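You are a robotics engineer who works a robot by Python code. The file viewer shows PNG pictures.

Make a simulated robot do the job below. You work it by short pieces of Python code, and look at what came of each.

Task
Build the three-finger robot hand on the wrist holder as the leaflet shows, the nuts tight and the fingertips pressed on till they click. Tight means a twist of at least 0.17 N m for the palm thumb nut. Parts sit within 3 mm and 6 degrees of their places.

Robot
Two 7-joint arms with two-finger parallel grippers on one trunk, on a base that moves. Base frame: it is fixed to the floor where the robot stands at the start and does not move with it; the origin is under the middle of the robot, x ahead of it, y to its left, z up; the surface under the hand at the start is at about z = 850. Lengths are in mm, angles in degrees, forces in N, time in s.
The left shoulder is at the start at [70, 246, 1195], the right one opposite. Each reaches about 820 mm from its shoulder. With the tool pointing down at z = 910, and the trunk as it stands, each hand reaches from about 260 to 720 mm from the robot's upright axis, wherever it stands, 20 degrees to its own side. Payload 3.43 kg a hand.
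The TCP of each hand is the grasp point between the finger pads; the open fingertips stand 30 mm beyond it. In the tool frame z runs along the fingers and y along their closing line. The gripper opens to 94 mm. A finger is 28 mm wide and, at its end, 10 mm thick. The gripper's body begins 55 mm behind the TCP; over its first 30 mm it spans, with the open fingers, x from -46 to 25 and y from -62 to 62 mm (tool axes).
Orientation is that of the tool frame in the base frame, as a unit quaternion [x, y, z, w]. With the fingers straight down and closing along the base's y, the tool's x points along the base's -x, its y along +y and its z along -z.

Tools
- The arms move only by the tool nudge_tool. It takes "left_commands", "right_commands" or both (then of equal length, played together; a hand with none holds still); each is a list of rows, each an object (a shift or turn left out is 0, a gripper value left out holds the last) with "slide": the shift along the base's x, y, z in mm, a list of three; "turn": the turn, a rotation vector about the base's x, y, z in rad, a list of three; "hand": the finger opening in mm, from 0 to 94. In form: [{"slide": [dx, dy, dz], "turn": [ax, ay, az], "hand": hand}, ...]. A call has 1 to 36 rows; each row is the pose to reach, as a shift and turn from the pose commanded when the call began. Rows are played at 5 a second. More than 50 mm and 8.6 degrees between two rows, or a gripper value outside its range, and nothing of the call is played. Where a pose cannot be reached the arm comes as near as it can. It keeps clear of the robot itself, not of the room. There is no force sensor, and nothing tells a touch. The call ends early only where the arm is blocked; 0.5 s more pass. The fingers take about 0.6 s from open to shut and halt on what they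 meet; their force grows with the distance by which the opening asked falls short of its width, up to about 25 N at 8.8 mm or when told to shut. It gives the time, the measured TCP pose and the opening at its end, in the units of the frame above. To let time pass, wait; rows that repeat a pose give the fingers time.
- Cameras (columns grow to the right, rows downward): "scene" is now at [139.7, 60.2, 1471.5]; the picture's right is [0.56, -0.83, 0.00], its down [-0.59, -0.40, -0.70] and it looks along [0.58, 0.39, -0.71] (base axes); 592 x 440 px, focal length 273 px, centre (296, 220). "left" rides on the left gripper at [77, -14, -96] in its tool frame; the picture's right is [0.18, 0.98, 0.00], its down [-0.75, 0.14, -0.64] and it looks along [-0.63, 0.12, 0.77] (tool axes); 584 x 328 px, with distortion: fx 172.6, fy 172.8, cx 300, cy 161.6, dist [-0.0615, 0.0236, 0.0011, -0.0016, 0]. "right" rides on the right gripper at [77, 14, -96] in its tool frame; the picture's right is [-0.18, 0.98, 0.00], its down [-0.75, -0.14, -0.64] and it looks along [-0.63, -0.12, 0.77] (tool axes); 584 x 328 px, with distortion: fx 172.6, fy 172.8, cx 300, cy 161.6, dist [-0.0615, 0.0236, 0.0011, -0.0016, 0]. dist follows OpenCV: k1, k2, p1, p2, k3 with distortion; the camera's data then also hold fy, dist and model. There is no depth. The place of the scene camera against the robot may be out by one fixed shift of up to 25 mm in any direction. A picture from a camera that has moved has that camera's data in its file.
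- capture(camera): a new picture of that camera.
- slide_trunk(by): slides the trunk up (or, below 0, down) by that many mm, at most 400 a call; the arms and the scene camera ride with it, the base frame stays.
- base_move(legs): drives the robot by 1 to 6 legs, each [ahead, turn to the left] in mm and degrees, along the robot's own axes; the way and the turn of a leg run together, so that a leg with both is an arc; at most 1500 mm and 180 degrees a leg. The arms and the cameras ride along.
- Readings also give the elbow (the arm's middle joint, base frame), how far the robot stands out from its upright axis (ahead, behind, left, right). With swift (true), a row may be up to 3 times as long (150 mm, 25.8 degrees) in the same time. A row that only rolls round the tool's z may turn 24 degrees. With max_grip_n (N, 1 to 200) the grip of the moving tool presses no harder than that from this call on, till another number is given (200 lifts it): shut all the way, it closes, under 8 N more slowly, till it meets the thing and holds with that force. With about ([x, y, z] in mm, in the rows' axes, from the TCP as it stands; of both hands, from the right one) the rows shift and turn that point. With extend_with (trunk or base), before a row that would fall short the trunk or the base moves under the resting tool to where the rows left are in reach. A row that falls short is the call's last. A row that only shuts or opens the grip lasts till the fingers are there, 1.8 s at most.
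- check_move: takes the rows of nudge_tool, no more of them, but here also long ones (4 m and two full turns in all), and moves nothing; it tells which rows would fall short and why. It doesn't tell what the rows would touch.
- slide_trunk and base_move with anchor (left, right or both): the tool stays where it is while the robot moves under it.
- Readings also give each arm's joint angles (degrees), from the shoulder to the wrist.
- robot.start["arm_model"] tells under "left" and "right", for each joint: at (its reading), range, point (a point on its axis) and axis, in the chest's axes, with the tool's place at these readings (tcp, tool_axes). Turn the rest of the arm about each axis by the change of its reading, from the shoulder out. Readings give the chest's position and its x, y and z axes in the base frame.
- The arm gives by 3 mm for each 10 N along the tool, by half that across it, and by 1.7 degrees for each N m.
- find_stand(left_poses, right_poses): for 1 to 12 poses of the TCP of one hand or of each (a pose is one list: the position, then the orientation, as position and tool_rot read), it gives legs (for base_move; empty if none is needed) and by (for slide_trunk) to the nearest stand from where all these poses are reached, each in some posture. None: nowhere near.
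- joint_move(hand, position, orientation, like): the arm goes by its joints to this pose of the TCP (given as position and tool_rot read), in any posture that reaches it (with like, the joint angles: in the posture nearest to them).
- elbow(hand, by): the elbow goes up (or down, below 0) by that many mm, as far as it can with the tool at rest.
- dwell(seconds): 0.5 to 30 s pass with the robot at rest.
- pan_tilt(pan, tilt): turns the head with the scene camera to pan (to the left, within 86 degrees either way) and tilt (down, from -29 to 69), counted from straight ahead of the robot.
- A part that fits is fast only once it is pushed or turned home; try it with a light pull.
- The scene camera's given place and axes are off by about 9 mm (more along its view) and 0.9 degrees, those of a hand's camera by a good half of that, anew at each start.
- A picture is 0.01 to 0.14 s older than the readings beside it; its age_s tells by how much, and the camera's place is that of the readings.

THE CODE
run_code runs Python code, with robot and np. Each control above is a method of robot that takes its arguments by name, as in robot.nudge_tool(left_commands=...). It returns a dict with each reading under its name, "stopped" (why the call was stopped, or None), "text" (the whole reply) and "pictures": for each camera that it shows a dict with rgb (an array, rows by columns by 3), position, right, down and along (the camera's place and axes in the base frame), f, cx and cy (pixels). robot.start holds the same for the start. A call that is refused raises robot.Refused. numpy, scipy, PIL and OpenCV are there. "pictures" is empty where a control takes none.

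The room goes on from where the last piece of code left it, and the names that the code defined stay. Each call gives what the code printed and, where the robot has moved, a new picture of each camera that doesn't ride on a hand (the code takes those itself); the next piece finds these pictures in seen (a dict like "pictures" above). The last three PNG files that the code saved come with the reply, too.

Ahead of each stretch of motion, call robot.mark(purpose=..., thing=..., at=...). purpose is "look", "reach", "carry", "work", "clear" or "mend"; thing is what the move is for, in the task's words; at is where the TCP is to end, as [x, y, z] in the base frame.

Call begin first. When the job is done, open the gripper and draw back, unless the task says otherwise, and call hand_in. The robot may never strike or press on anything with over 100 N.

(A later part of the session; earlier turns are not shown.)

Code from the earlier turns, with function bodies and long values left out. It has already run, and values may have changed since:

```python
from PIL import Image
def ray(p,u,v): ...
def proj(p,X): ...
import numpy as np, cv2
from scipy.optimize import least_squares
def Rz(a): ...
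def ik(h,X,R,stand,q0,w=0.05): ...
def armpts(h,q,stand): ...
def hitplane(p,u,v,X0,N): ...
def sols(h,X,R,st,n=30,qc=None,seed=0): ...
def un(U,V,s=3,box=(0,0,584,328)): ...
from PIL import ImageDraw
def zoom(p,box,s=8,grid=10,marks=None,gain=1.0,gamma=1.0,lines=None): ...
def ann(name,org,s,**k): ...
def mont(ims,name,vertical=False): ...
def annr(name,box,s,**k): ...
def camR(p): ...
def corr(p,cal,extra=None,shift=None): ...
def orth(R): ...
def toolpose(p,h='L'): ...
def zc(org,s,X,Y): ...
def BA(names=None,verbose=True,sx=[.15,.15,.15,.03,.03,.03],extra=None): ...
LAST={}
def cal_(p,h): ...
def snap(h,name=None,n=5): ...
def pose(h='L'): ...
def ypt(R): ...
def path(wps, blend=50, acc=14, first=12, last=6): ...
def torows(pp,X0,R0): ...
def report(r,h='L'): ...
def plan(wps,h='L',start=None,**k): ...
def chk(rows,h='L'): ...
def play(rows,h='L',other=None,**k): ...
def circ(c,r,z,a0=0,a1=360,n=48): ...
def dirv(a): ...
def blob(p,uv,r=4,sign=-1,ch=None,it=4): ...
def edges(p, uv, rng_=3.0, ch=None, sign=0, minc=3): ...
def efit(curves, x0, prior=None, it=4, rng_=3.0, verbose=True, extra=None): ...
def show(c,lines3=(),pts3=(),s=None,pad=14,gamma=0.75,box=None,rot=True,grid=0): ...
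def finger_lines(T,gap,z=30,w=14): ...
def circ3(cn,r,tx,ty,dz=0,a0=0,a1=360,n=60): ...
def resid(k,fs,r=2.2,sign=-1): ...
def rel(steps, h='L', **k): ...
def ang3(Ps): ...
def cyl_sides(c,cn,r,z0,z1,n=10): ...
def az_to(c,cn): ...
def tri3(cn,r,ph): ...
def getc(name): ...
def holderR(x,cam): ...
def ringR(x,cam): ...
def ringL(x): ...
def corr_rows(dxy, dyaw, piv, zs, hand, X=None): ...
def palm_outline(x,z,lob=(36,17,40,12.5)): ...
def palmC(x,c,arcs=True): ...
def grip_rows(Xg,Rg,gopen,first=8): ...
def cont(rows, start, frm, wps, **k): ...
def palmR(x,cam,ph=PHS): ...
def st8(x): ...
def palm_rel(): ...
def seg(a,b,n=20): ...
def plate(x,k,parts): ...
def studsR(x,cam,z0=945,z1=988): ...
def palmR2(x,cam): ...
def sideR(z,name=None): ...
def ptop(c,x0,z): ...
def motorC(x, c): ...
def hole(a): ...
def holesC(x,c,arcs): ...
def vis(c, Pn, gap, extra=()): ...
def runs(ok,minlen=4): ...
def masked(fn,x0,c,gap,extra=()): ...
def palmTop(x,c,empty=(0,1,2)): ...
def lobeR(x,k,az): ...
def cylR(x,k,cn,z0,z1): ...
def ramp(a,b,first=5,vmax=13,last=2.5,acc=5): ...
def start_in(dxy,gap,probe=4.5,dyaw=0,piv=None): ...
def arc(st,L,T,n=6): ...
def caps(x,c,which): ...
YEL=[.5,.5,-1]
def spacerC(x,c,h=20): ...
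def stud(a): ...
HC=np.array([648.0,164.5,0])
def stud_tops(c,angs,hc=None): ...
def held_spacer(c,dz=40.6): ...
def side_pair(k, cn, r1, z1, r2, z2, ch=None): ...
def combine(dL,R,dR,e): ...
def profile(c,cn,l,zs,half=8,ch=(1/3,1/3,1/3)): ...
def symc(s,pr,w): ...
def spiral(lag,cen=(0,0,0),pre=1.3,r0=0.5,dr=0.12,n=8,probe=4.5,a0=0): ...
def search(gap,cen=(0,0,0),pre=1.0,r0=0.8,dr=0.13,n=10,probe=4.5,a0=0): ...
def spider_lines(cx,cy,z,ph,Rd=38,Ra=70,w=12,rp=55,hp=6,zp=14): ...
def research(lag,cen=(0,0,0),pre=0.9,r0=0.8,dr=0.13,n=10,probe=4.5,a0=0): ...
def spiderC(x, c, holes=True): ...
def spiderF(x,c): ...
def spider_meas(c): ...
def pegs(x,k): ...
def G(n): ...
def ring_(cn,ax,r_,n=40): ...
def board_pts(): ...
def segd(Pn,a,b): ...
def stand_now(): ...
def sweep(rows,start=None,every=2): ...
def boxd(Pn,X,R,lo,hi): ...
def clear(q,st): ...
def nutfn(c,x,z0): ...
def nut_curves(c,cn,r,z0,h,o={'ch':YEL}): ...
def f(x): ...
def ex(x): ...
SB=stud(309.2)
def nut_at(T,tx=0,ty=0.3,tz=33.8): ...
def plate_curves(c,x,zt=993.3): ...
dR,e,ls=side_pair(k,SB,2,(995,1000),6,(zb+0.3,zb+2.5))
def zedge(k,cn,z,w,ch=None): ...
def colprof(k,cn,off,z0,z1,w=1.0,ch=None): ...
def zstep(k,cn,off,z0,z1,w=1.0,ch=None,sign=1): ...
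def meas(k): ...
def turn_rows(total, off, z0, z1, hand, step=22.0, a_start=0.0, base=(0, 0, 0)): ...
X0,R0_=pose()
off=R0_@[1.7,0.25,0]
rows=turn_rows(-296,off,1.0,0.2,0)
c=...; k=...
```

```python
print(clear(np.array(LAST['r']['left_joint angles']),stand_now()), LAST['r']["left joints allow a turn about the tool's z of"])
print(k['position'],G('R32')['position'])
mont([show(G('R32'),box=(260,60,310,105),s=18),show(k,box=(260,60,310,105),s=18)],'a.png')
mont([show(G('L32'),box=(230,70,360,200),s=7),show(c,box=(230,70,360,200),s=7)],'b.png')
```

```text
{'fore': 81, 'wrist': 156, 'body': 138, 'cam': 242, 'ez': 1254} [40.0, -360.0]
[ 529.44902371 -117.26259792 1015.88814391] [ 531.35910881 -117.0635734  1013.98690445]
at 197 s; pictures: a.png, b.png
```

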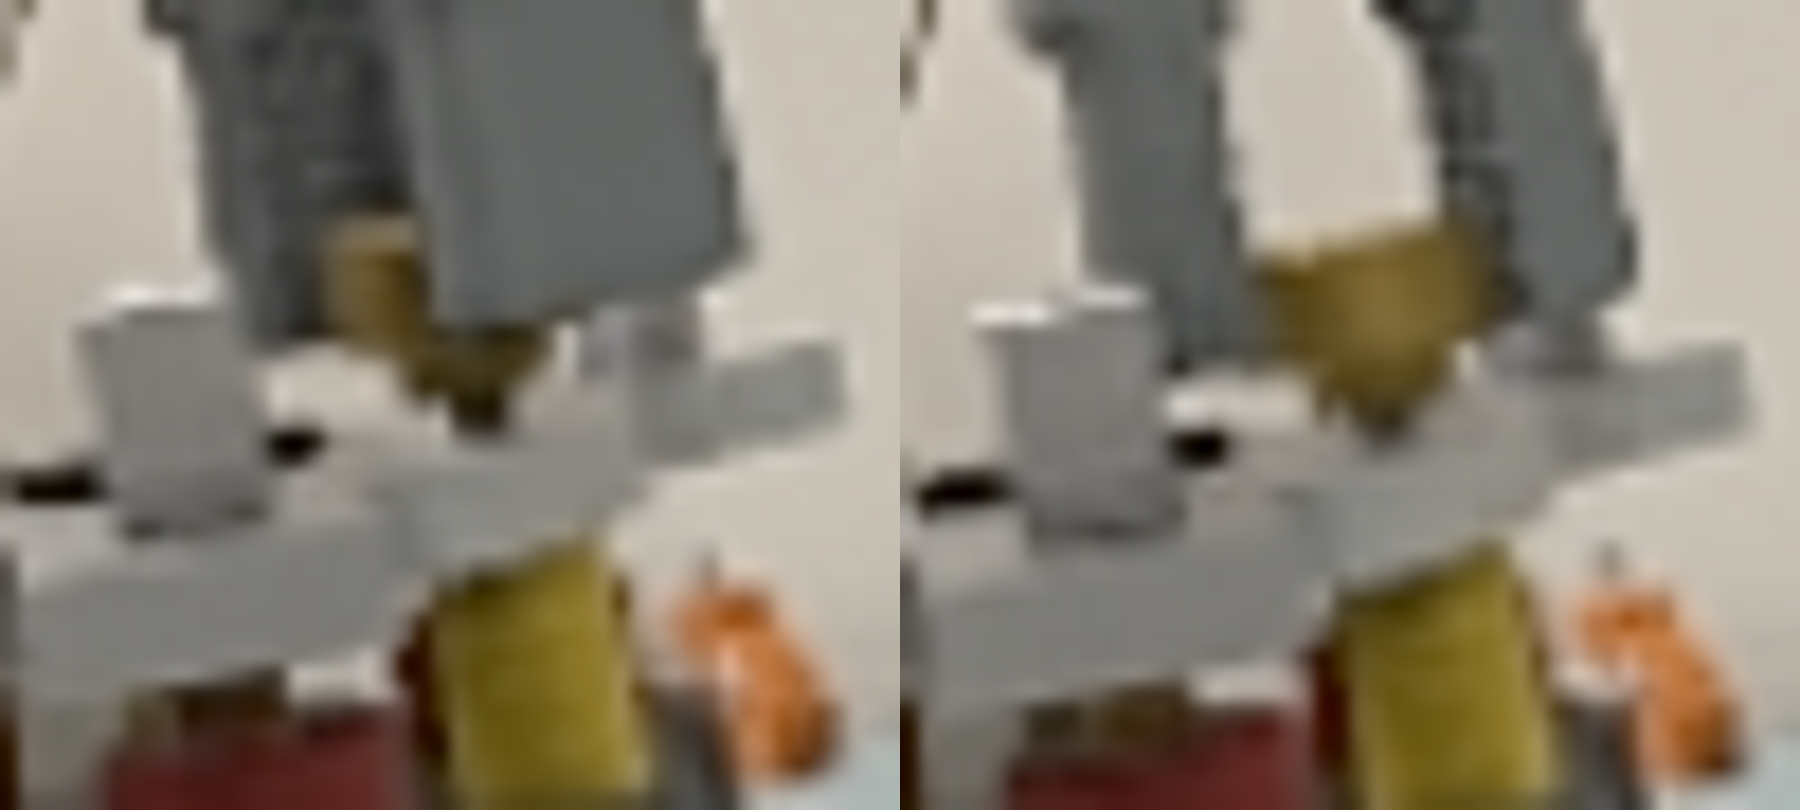

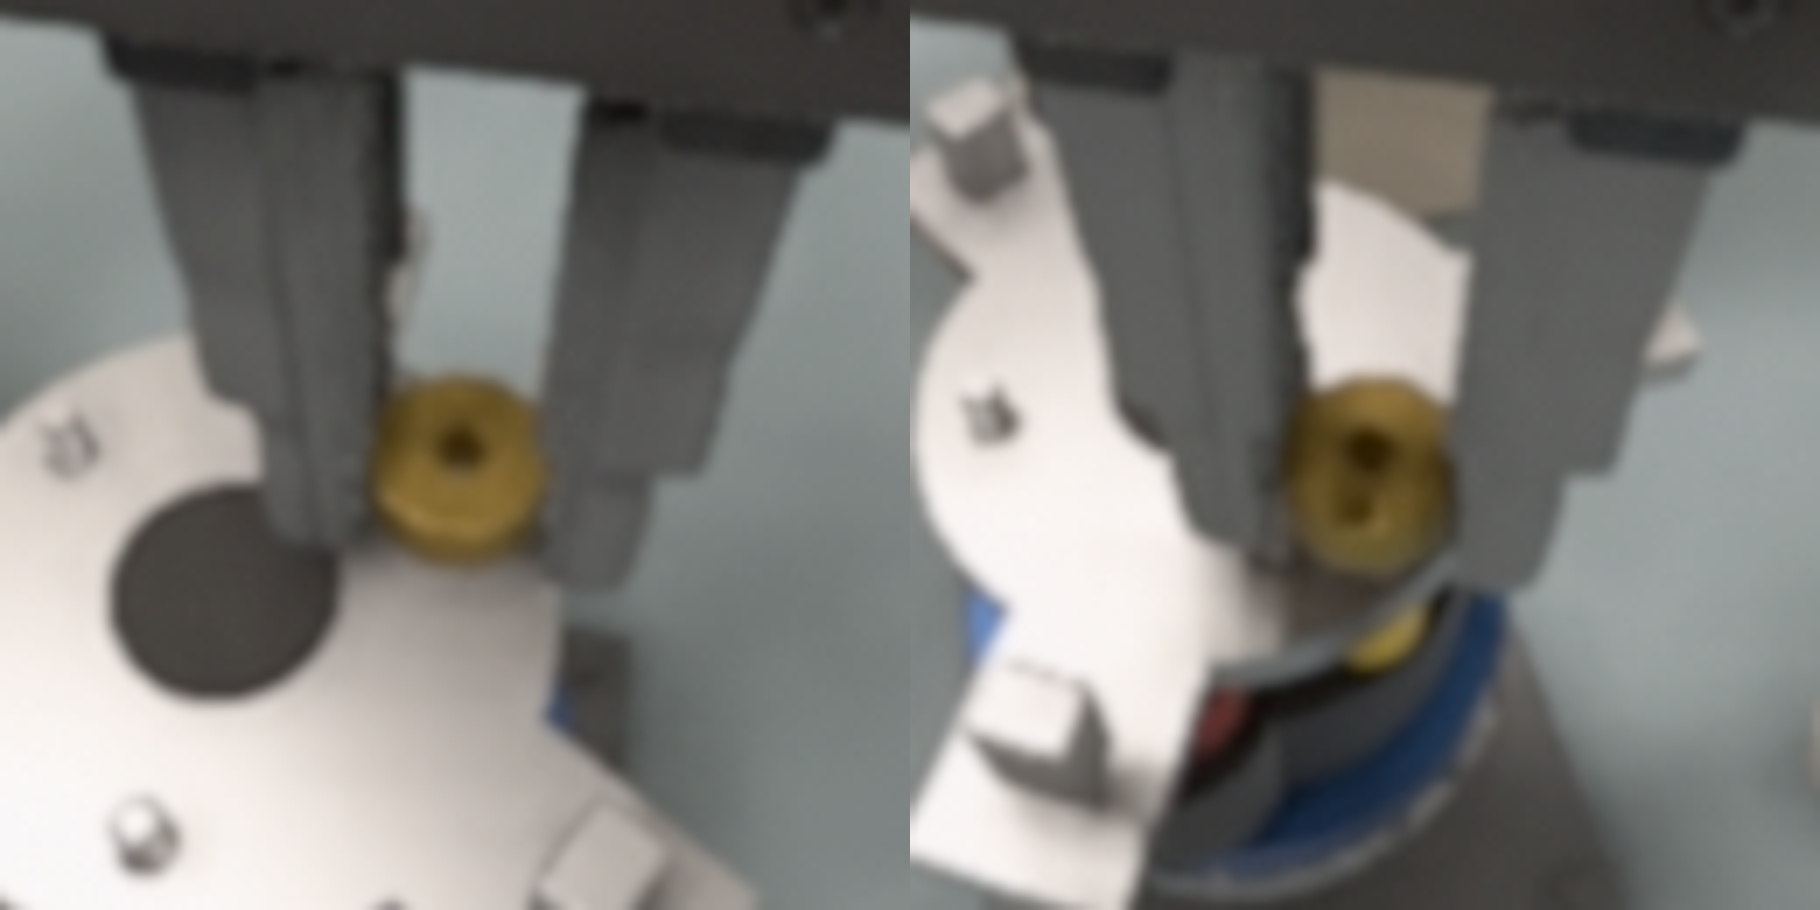

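```python
import cv2, copy
def reg(k,ref='R30',box=(255,18,330,58)):
    k0=G(ref); x0,y0,x1,y1=box
    a=cv2.cvtColor(k0['rgb'].astype(np.uint8),cv2.COLOR_RGB2GRAY).astype(np.float32); b=cv2.cvtColor(k['rgb'].astype(np.uint8),cv2.COLOR_RGB2GRAY).astype(np.float32)
    from scipy.ndimage import map_coordinates,gaussian_filter
    a=gaussian_filter(a,0.7); b=gaussian_filter(b,0.7)
    ys,xs=np.mgrid[y0:y1,x0:x1]; A=a[ys,xs].ravel()
    s=least_squares(lambda d:d[2]*map_coordinates(b,[ys.ravel()+d[1],xs.ravel()+d[0]],order=3)+d[3]-A,[0,0,1,0],loss='soft_l1',f_scale=5)
    kk=dict(k0); kk['rgb']=k['rgb']; kk['cx']=k0['cx']+s.x[0]; kk['cy']=k0['cy']+s.x[1]; kk['sh']=s.x[:2]
    return kk
from scipy.optimize import least_squares
def side_view(k,cn,w=30,z0=985,z1=1025,s=16,lines=(993.3,),gamma=0.8):
    from scipy.ndimage import map_coordinates
    a=az_to(k,cn); e=dirv(a+90); o=np.arange(-w,w,1/s); z=np.arange(z1,z0,-1/s); O,Z=np.meshgrid(o,z)
    Pn=np.c_[cn[0]+O.ravel()*e[0],cn[1]+O.ravel()*e[1],Z.ravel()]; uv=proj(k,Pn)
    im=np.stack([map_coordinates(k['rgb'][...,i].astype(float),[uv[:,1],uv[:,0]],order=3).reshape(O.shape) for i in range(3)],-1)
    im=Image.fromarray((np.clip(im/255,0,1)**gamma*255).astype(np.uint8)); d=ImageDraw.Draw(im)
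    for zz in range(int(z0/5+1)*5,int(z1),5): d.line([0,(z1-zz)*s,10,(z1-zz)*s],fill=(255,0,0)); d.text((12,(z1-zz)*s-5),str(zz),fill=(255,0,0))
    for zz in lines:
        for x_ in range(0,im.width,16): d.point([x_,(z1-zz)*s],fill=(0,255,0)); d.point([x_+1,(z1-zz)*s],fill=(0,255,0))
    for y_ in range(0,im.height,16): d.point([w*s,y_],fill=(0,255,0)); d.point([w*s,y_+1],fill=(0,255,0))
    return im
ks=[reg(G(n)) for n in ('R30','R31','R32','R33')]; print([kk['sh'].round(2) for kk in ks])
mont([side_view(kk,SB-1.0*e,w=18,z0=985,z1=1028,s=13,lines=(993.3,1007.3)) for kk in ks],'a.png')
for kk in ks: print(np.round([zstep(kk,SB,-5.5,993,1014,0.7,None,-1),zstep(kk,SB,3.5,993,1014,0.7,None,-1),zstep(kk,SB,-5.5,993,1014,0.7,YEL,1),zstep(kk,SB,-10,1002,1028,0.7,YEL,-1),zstep(kk,SB,-10,995,1018,0.7,YEL,1)],2))
```

```text
[array([0., 0.]), array([0.  , 0.03]), array([-0.15, -0.05]), array([-0.53, -0.51])]
[1009.44 1009.59 1010.24 1024.39 1013.35]
[ 997.54  997.78  998.28 1011.98 1001.47]
[ 995.87  996.5   997.07 1011.5  1001.12]
[ 995.83  995.64  997.09 1010.89  997.26]
at 197 s; pictures: a.png
```

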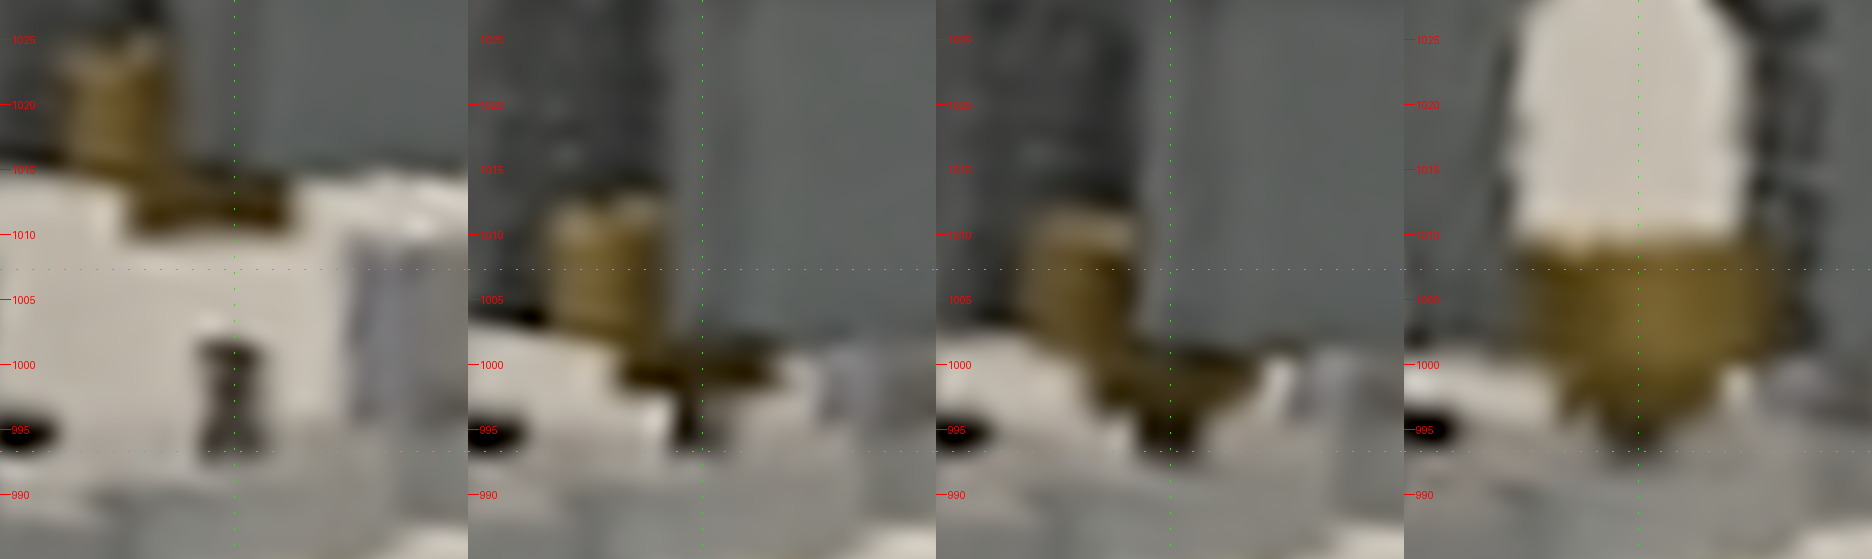

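```python
def stroke(back,fwd,shift=(0,0,0),dz=-0.8,gopen=30,step=23.5):
    sh=np.array(shift,float)
    rows=[dict(slide=[0,0,0],hand=gopen)]
    b=turn_rows(back,(0,0),0,0,gopen,step)
    for i,w in enumerate(b): w['slide']=(sh*min(1,(i+1)/4)).round(3).tolist()
    rows+=b; rows.append(dict(b[-1],hand=0))
    rows+=turn_rows(-fwd,(0,0),0,dz,0,step,a_start=back,base=sh)
    return rows
X0,R0_=pose(); off=R0_@[1.7,0.25,0]; off[2]=0
rows=stroke(325,325,shift=off+[0,0,2.0]); print(len(rows)); chk(rows)
robot.mark(purpose='work',thing='gold thumb nut',at=[668,141,1030])
X,R=play(rows)
print(clear(np.array(LAST['r']['left_joint angles']),stand_now()))
k=snap('R','R34',5); c=snap('L','L34',3)
ks=[reg(G(n)) for n in ('R33','R34')]
mont([side_view(kk,SB-1.0*e,w=18,z0=985,z1=1028,s=13,lines=(993.3,1007.3)) for kk in ks]+[show(c,box=(250,95,340,185),s=6)],'a.png')
for kk in ks: print(np.round([zstep(kk,SB,-5.5,992,1000,0.7,None,-1),zstep(kk,SB,3.5,992,1000,0.7,None,-1),zstep(kk,SB,-2,1002,1018,5,None,1),zstep(kk,SB,-17,995,1005,2,None,-1)],2))
```

```text
32
32 rows: every row is in reach
t 204.4 stopped None | TCP [ 668.87  140.71 1028.99] (72.78, [0.08, 0.06]) gap 21.6 | q [88.3, 31.3, 83.5, 124.9, -63.5, -102.5, -135.5] elbow [803.6, 446.2, 1251.7] chest [343.5, 255.1, 1261.6]
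{'fore': 77, 'wrist': 156, 'body': 138, 'cam': 242, 'ez': 1251}
[ 995.83  995.64 1009.53 1000.4 ]
[ 994.32  994.48 1008.19  999.05]
at 204 s; pictures: scene, a.png
```

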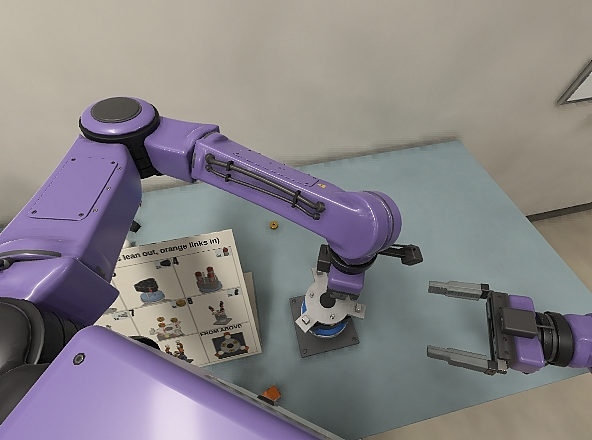

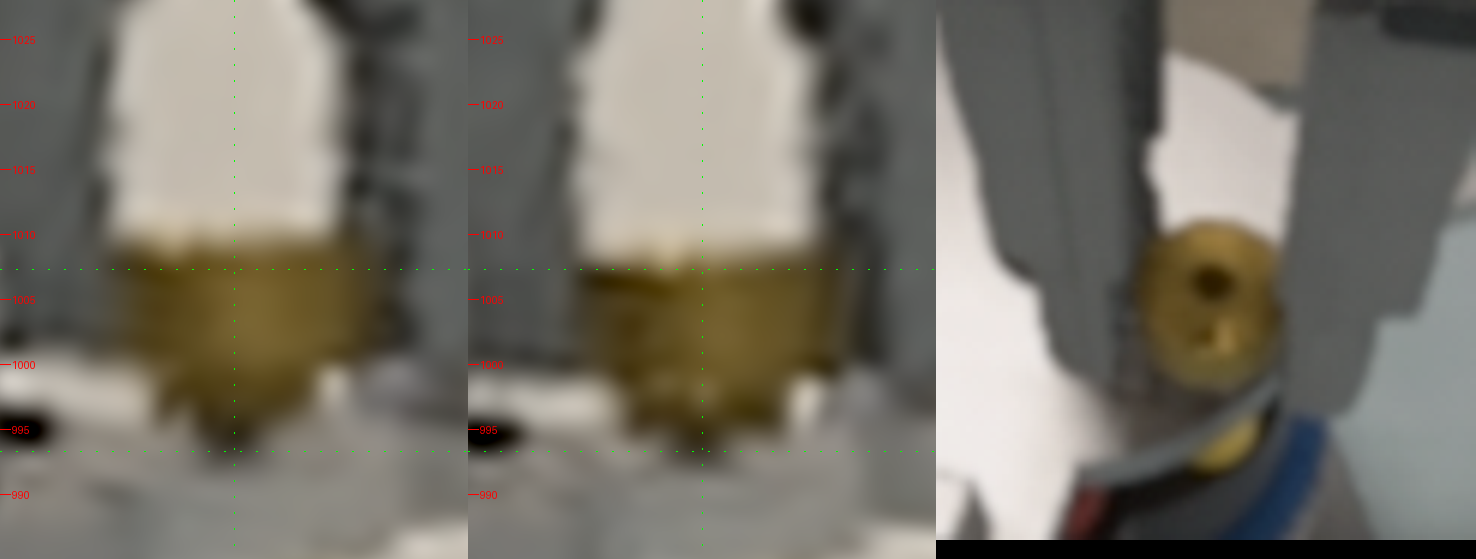

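```python
rows=stroke(325,325,shift=[0,0,1.0],dz=-1.0)
robot.mark(purpose='work',thing='gold thumb nut',at=[668,141,1029])
X,R=play(rows)
k=snap('R','R35',5); c=snap('L','L35',3)
ks=[reg(G(n)) for n in ('R34','R35')]
mont([side_view(kk,SB-1.0*e,w=18,z0=985,z1=1028,s=13,lines=(993.3,1007.3)) for kk in ks]+[show(c,box=(250,95,340,185),s=6)],'a.png')
def nutm(kk): return np.round([zstep(kk,SB,-5.5,992,1000,0.7,None,-1),zstep(kk,SB,3.5,992,1000,0.7,None,-1),zstep(kk,SB,-2,1002,1018,5,None,1),zstep(kk,SB,-17,995,1005,2,None,-1)],2)
for kk in ks: print(nutm(kk))
```

```text
t 212.2 stopped None | TCP [ 668.74  140.37 1029.29] (72.85, [0.18, -0.03]) gap 22.3 | q [89.7, 31.2, 83.2, 125.1, -62.7, -102.0, -135.5] elbow [806.4, 444.9, 1253.9] chest [345.2, 255.7, 1257.2]
[ 994.32  994.48 1008.19  999.05]
[ 993.72  993.67 1007.31  999.31]
at 212 s; pictures: scene, a.png
```

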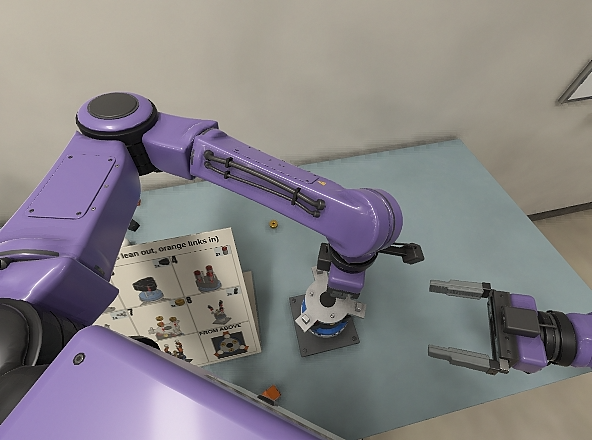

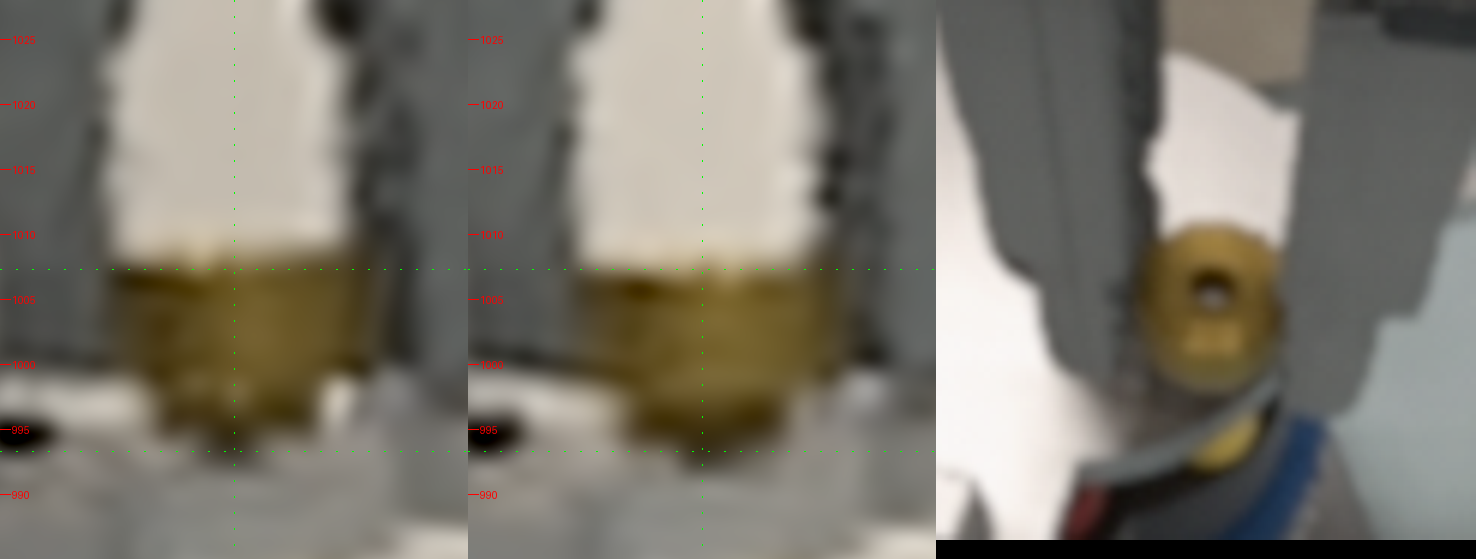

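```python
def relpose(n0,n1,mask=None,z=851.3):
    # yaw and shift of the hand between two left pictures, from ORB/LK points on far things
    a,b=G(n0),G(n1); ga=cv2.cvtColor(a['rgb'].astype(np.uint8),cv2.COLOR_RGB2GRAY); gb=cv2.cvtColor(b['rgb'].astype(np.uint8),cv2.COLOR_RGB2GRAY)
    m=np.zeros_like(ga); m[5:175,5:-5]=255
    m[85:200,235:365]=0
    p=cv2.goodFeaturesToTrack(ga,120,0.01,5,mask=m); p2,ok,_=cv2.calcOpticalFlowPyrLK(ga,gb,p,None,winSize=(15,15),maxLevel=1)
    p=p[ok[:,0]>0,0]; p2=p2[ok[:,0]>0,0]
    da=np.array([ray(a,*u)[1] for u in p]); db=np.array([ray(a,*u)[1] for u in p2]); da/=np.linalg.norm(da,axis=1)[:,None]; db/=np.linalg.norm(db,axis=1)[:,None]
    return p,p2,da,db
p,p2,da,db=relpose('L34','L35'); 
im=Image.fromarray(G('L35')['rgb']).resize((1752,984),Image.BICUBIC); d=ImageDraw.Draw(im)
for u,v in zip(p,p2): d.line([tuple(u*3+1),tuple(u*3+1+(v-u)*60)],fill=(255,0,0),width=2); d.ellipse([u[0]*3-1,u[1]*3-1,u[0]*3+3,u[1]*3+3],fill=(0,255,0))
im.save('a.png'); print(np.median(p2-p,0))
for n in ('L33','L34','L35'): print(n,ypt(G(n)['T'][1]))
```

```text
[-0.4366989  -0.18835449]
L33 (73.35, [-0.09, 0.2])
L34 (72.78, [0.08, 0.06])
L35 (72.85, [0.18, -0.03])
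at 212 s; pictures: a.png
```

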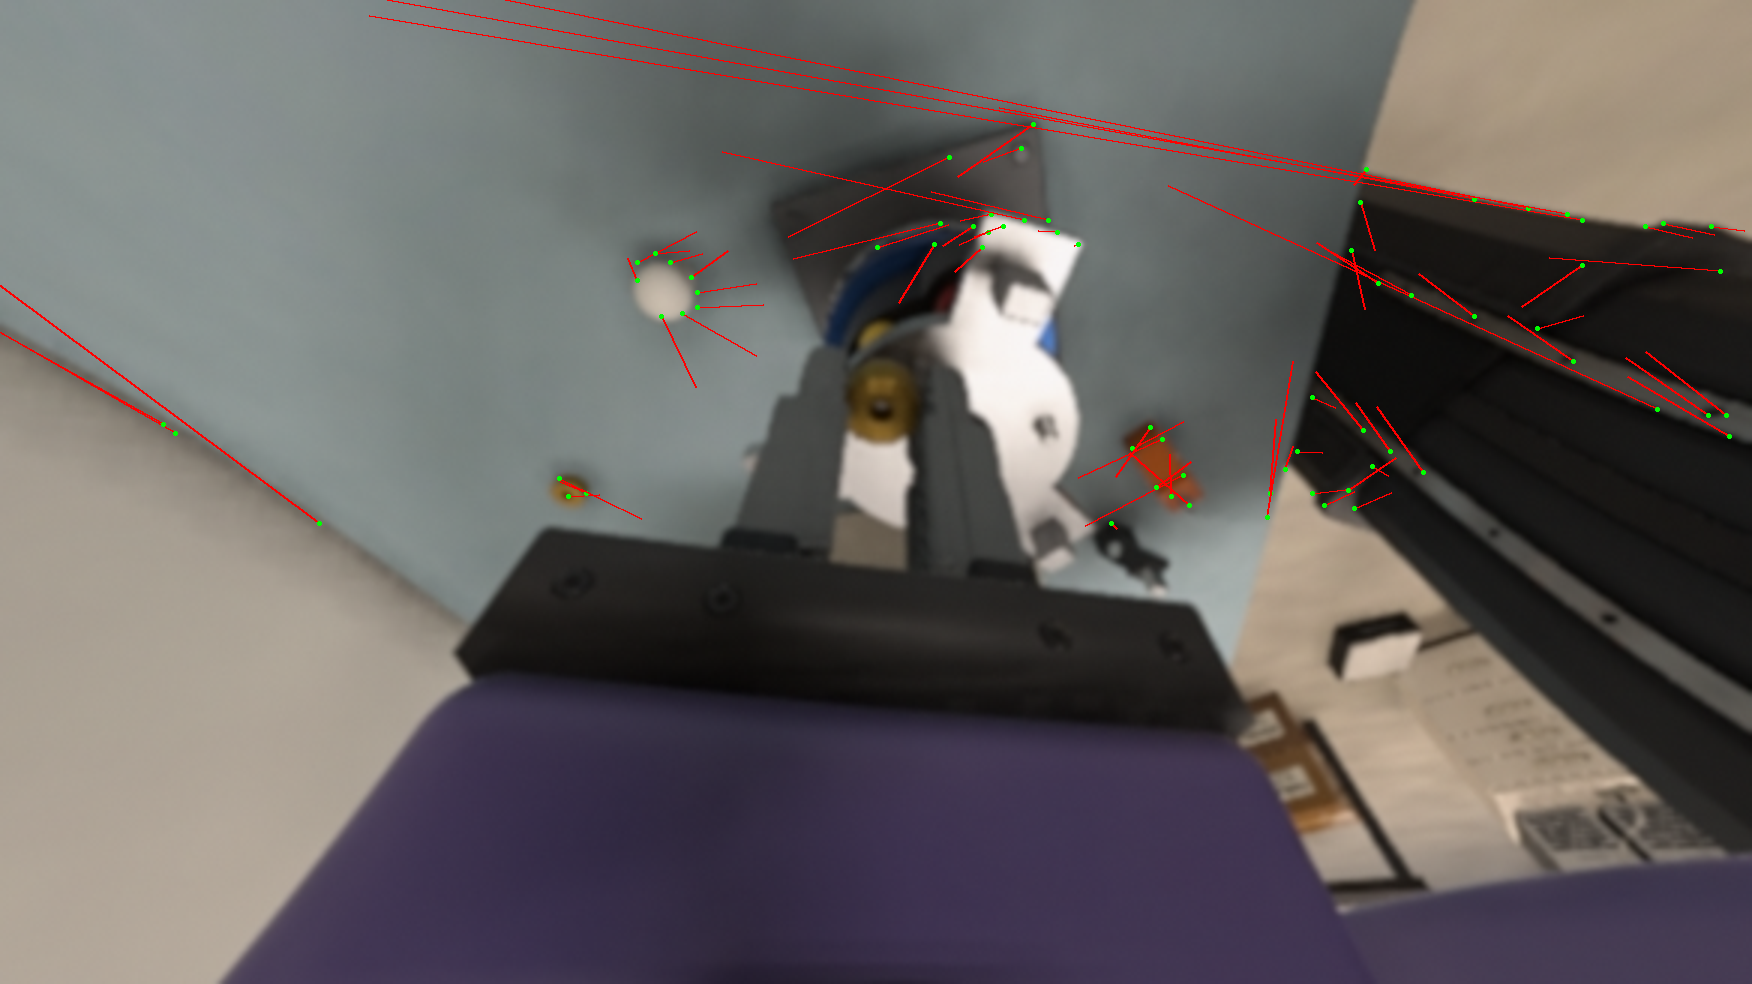

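```python
robot.mark(purpose='work',thing='gold thumb nut',at=[668,141,1029])
for a in (-8,-8):
    X,R=rel([([0,0,0],0,[0,0,a])])
    print(LAST['r']['left_finger_gap'])
k=snap('R','R36',5); c=snap('L','L36',5); print(nutm(reg(k)))
mont([show(G(n),box=(270,110,320,160),s=12) for n in ('L34','L35','L36')],'a.png')
```

```text
t 212.8 stopped None | TCP [ 667.16  140.75 1028.3 ] (65.18, [0.18, -0.05]) gap 22.3 | q [89.0, 31.3, 83.7, 125.1, -62.8, -102.6, -142.9] elbow [806.1, 443.2, 1248.6] chest [345.3, 255.7, 1257.3]
22.3
t 213.5 stopped None | TCP [ 666.52  140.47 1028.55] (57.21, [0.19, -0.04]) gap 22.3 | q [88.3, 31.4, 84.3, 125.1, -62.8, -103.3, -150.6] elbow [806.8, 444.2, 1249.1] chest [345.4, 255.8, 1257.3]
22.3
[ 993.4   993.67 1007.25  999.35]
at 213 s; pictures: scene, a.png
```

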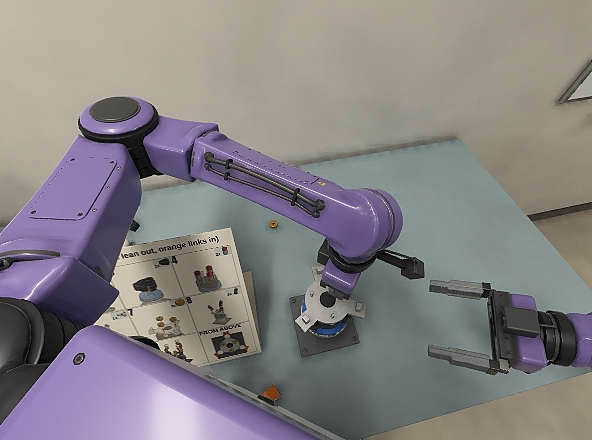

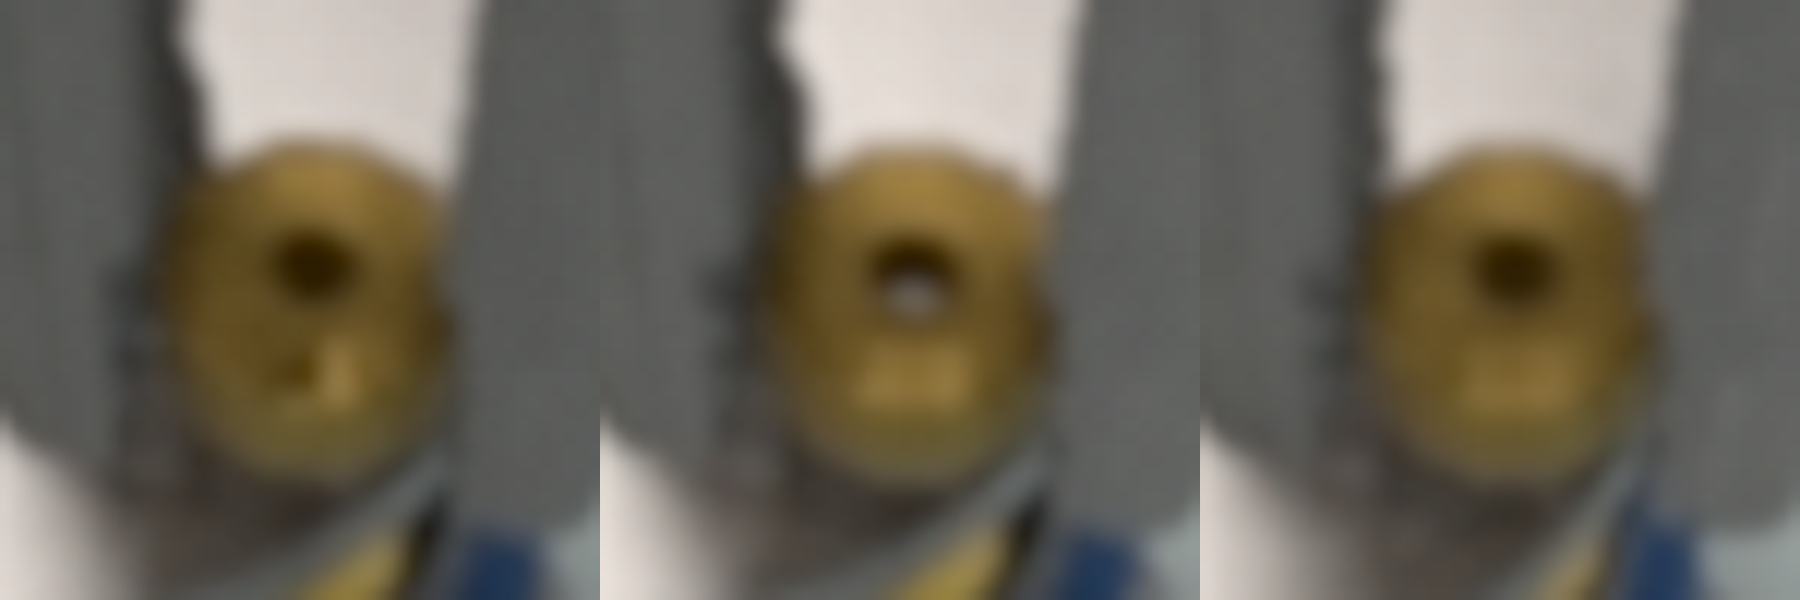

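```python
rows=stroke(341,325,shift=[0,0,0.5],dz=-0.6); print(len(rows))
robot.mark(purpose='work',thing='gold thumb nut',at=[668,141,1029])
X,R=play(rows)
k=snap('R','R37',7); c=snap('L','L37',5)
ks=[reg(G(n)) for n in ('R30','R36','R37')]
mont([side_view(kk,SB-1.0*e,w=18,z0=985,z1=1018,s=17,lines=(993.3,1007.3)) for kk in ks],'a.png')
for kk in ks[1:]: print(nutm(kk))
mont([show(G(n),box=(270,110,320,160),s=12) for n in ('L35','L36','L37')],'b.png')
```

```text
33
t 221.4 stopped None | TCP [ 667.44  141.16 1027.57] (72.98, [0.16, 0.25]) gap 21.5 | q [88.9, 31.1, 83.0, 124.8, -63.4, -102.1, -135.5] elbow [804.8, 443.6, 1255.0] chest [345.6, 255.3, 1261.9]
[ 993.4   993.67 1007.25  999.35]
[ 992.47  992.68 1006.36  998.76]
at 221 s; pictures: scene, a.png, b.png
```

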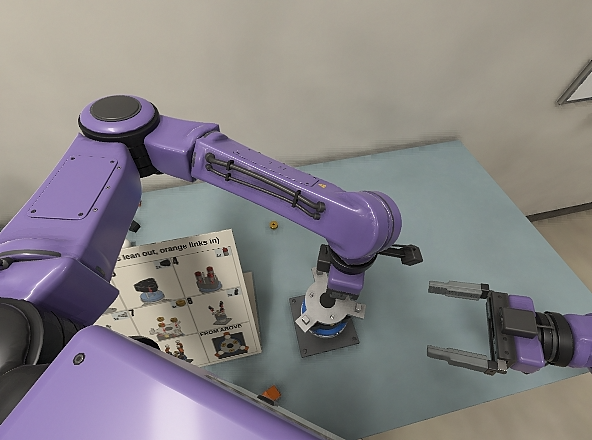

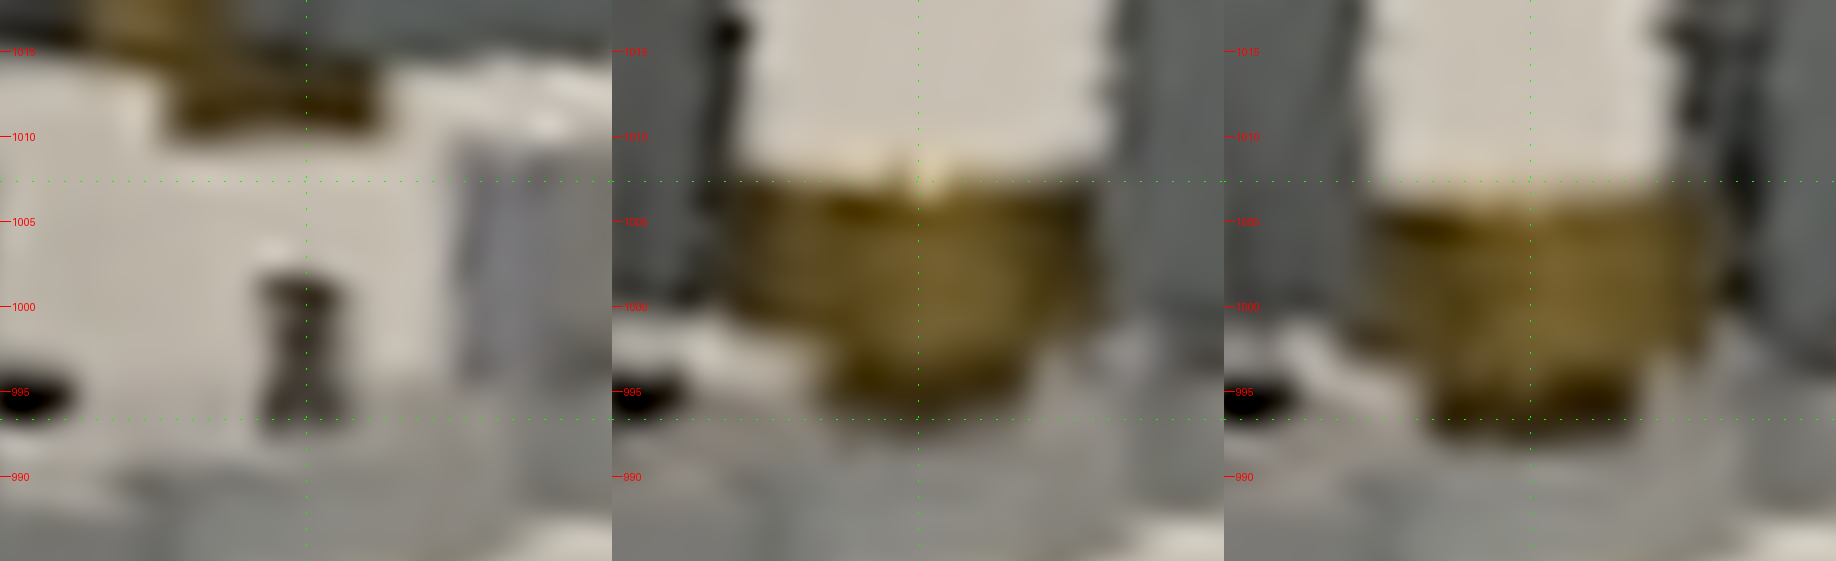

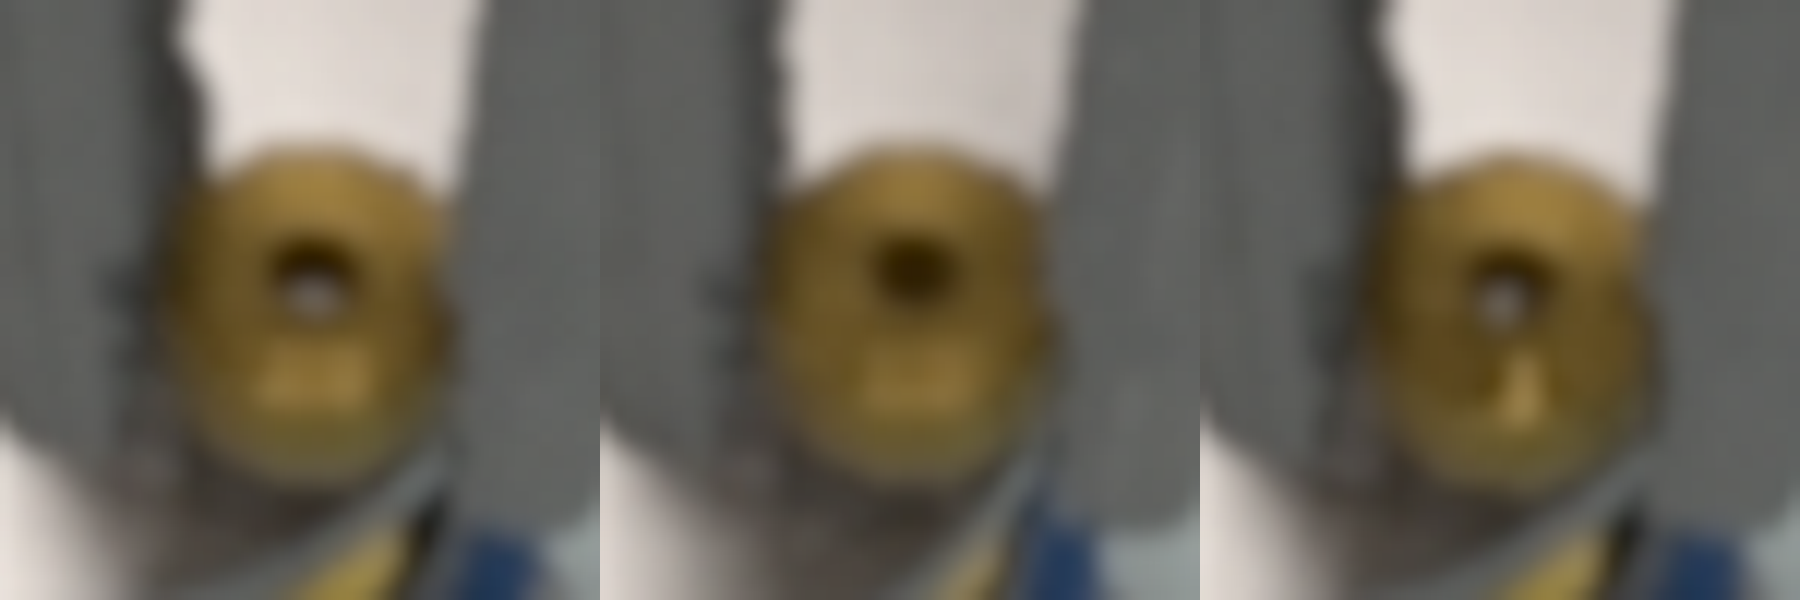

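```python
rows=stroke(325,325,shift=[0,0,0.3],dz=-0.4)
robot.mark(purpose='work',thing='gold thumb nut',at=[668,141,1028])
X,R=play(rows)
k=snap('R','R38',7); c=snap('L','L38',5)
ks=[reg(G(n)) for n in ('R37','R38')]
mont([side_view(kk,SB-1.0*e,w=18,z0=985,z1=1018,s=17,lines=(993.3,1007.3)) for kk in ks]+[show(c,box=(270,110,320,160),s=11)],'a.png')
for kk in ks: print(nutm(kk))
print(LAST['r']['text'][:300])
```

```text
t 229.1 stopped None | TCP [ 667.35  141.42 1029.51] (73.16, [0.25, -0.09]) gap 21.5 | q [89.1, 31.3, 83.2, 125.1, -63.2, -102.1, -135.3] elbow [803.6, 446.0, 1254.6] chest [345.4, 255.0, 1261.5]
[ 992.47  992.68 1006.36  998.76]
[ 992.33  992.68 1005.76  999.4 ]
time_s: 229.1
left_position: [667.8, 140.8, 1028.4]
left_tool_rot: [-0.596, 0.803, -0.001, 0.002]
left_finger_gap: 21.5
left_joint angles: [89.1, 31.3, 83.2, 125.1, -63.2, -102.1, -135.3]
left_elbow: [803.6, 446.0, 1254.6]
right_position: [583.4, -14.5, 1052.8]
right_tool_rot: [-0.464, 0.662, 0.338,
at 229 s; pictures: scene, a.png
```

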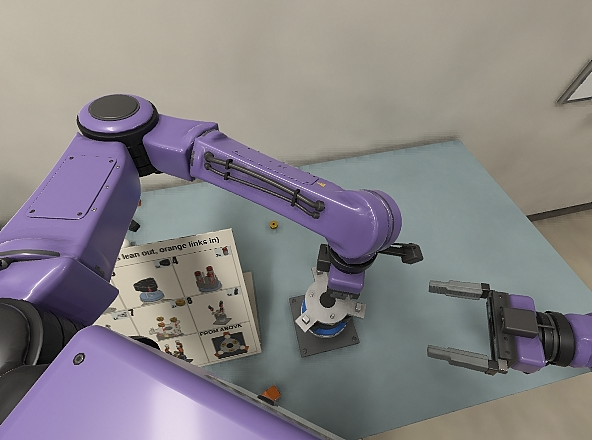

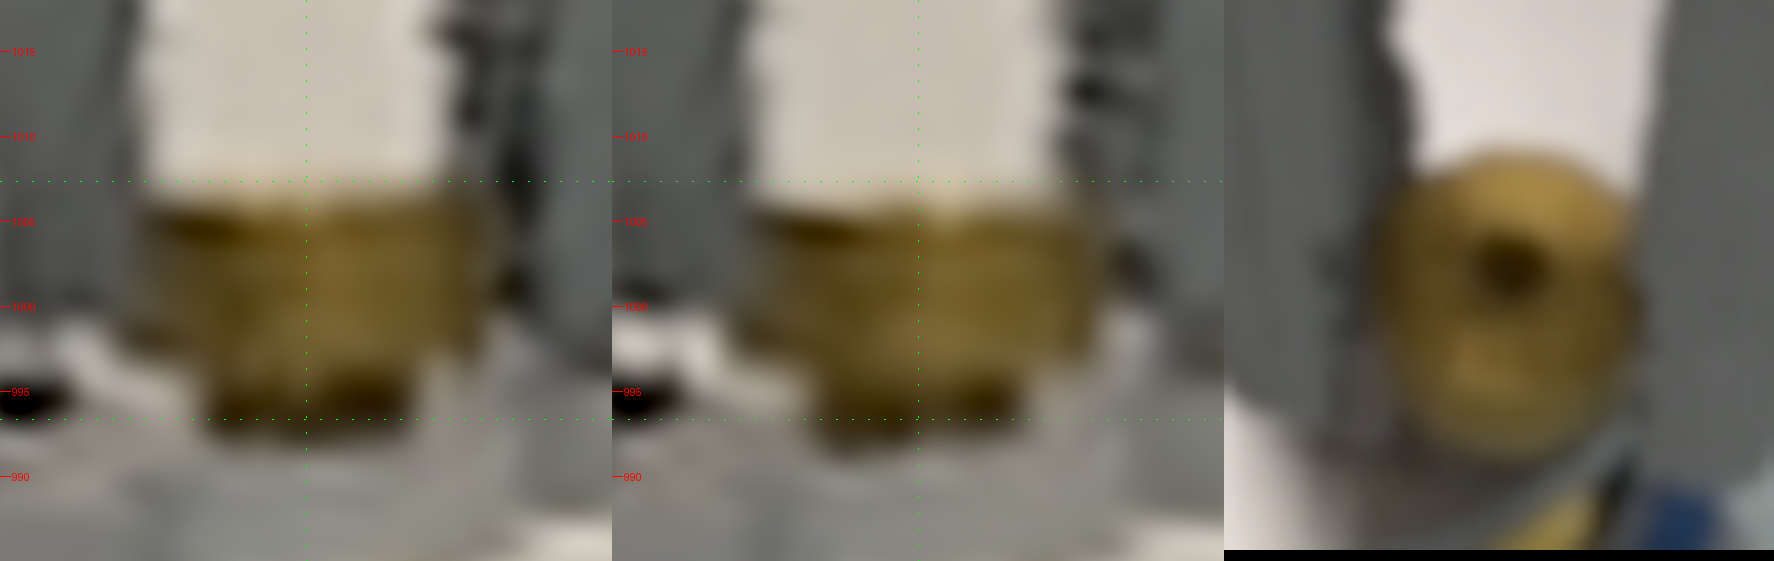

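```python
robot.mark(purpose='work',thing='gold thumb nut',at=[668,141,1028])
for i,a in enumerate((-7,-7)):
    X,R=rel([([0,0,0],0,[0,0,a])]); snap('R','R38'+'ab'[i],7); snap('L','L38'+'ab'[i],5)
ns=('38','38a','38b')
mont([show(G('L'+n),box=(270,110,320,160),s=12) for n in ns],'a.png')
mont([side_view(reg(G('R'+n)),SB-1.0*e,w=18,z0=985,z1=1018,s=17,lines=()) for n in ns],'b.png')
for n in ns: print(nutm(reg(G('R'+n))))
```

```text
t 229.8 stopped None | TCP [ 667.96  140.39 1029.45] (66.36, [0.22, -0.02]) gap 21.6 | q [88.6, 31.4, 83.7, 125.1, -63.2, -102.6, -141.9] elbow [806.8, 442.8, 1251.1] chest [345.6, 254.9, 1261.4]
t 230.3 stopped None | TCP [ 667.38  139.83 1028.74] (59.47, [0.1, -0.01]) gap 21.9 | q [88.0, 31.4, 84.2, 125.0, -63.2, -103.2, -148.5] elbow [805.6, 445.3, 1248.6] chest [345.6, 254.9, 1261.4]
[ 992.33  992.68 1005.76  999.4 ]
[ 992.38  992.73 1005.92  999.42]
[ 992.24  992.65 1005.76  999.31]
at 230 s; pictures: scene, a.png, b.png
```

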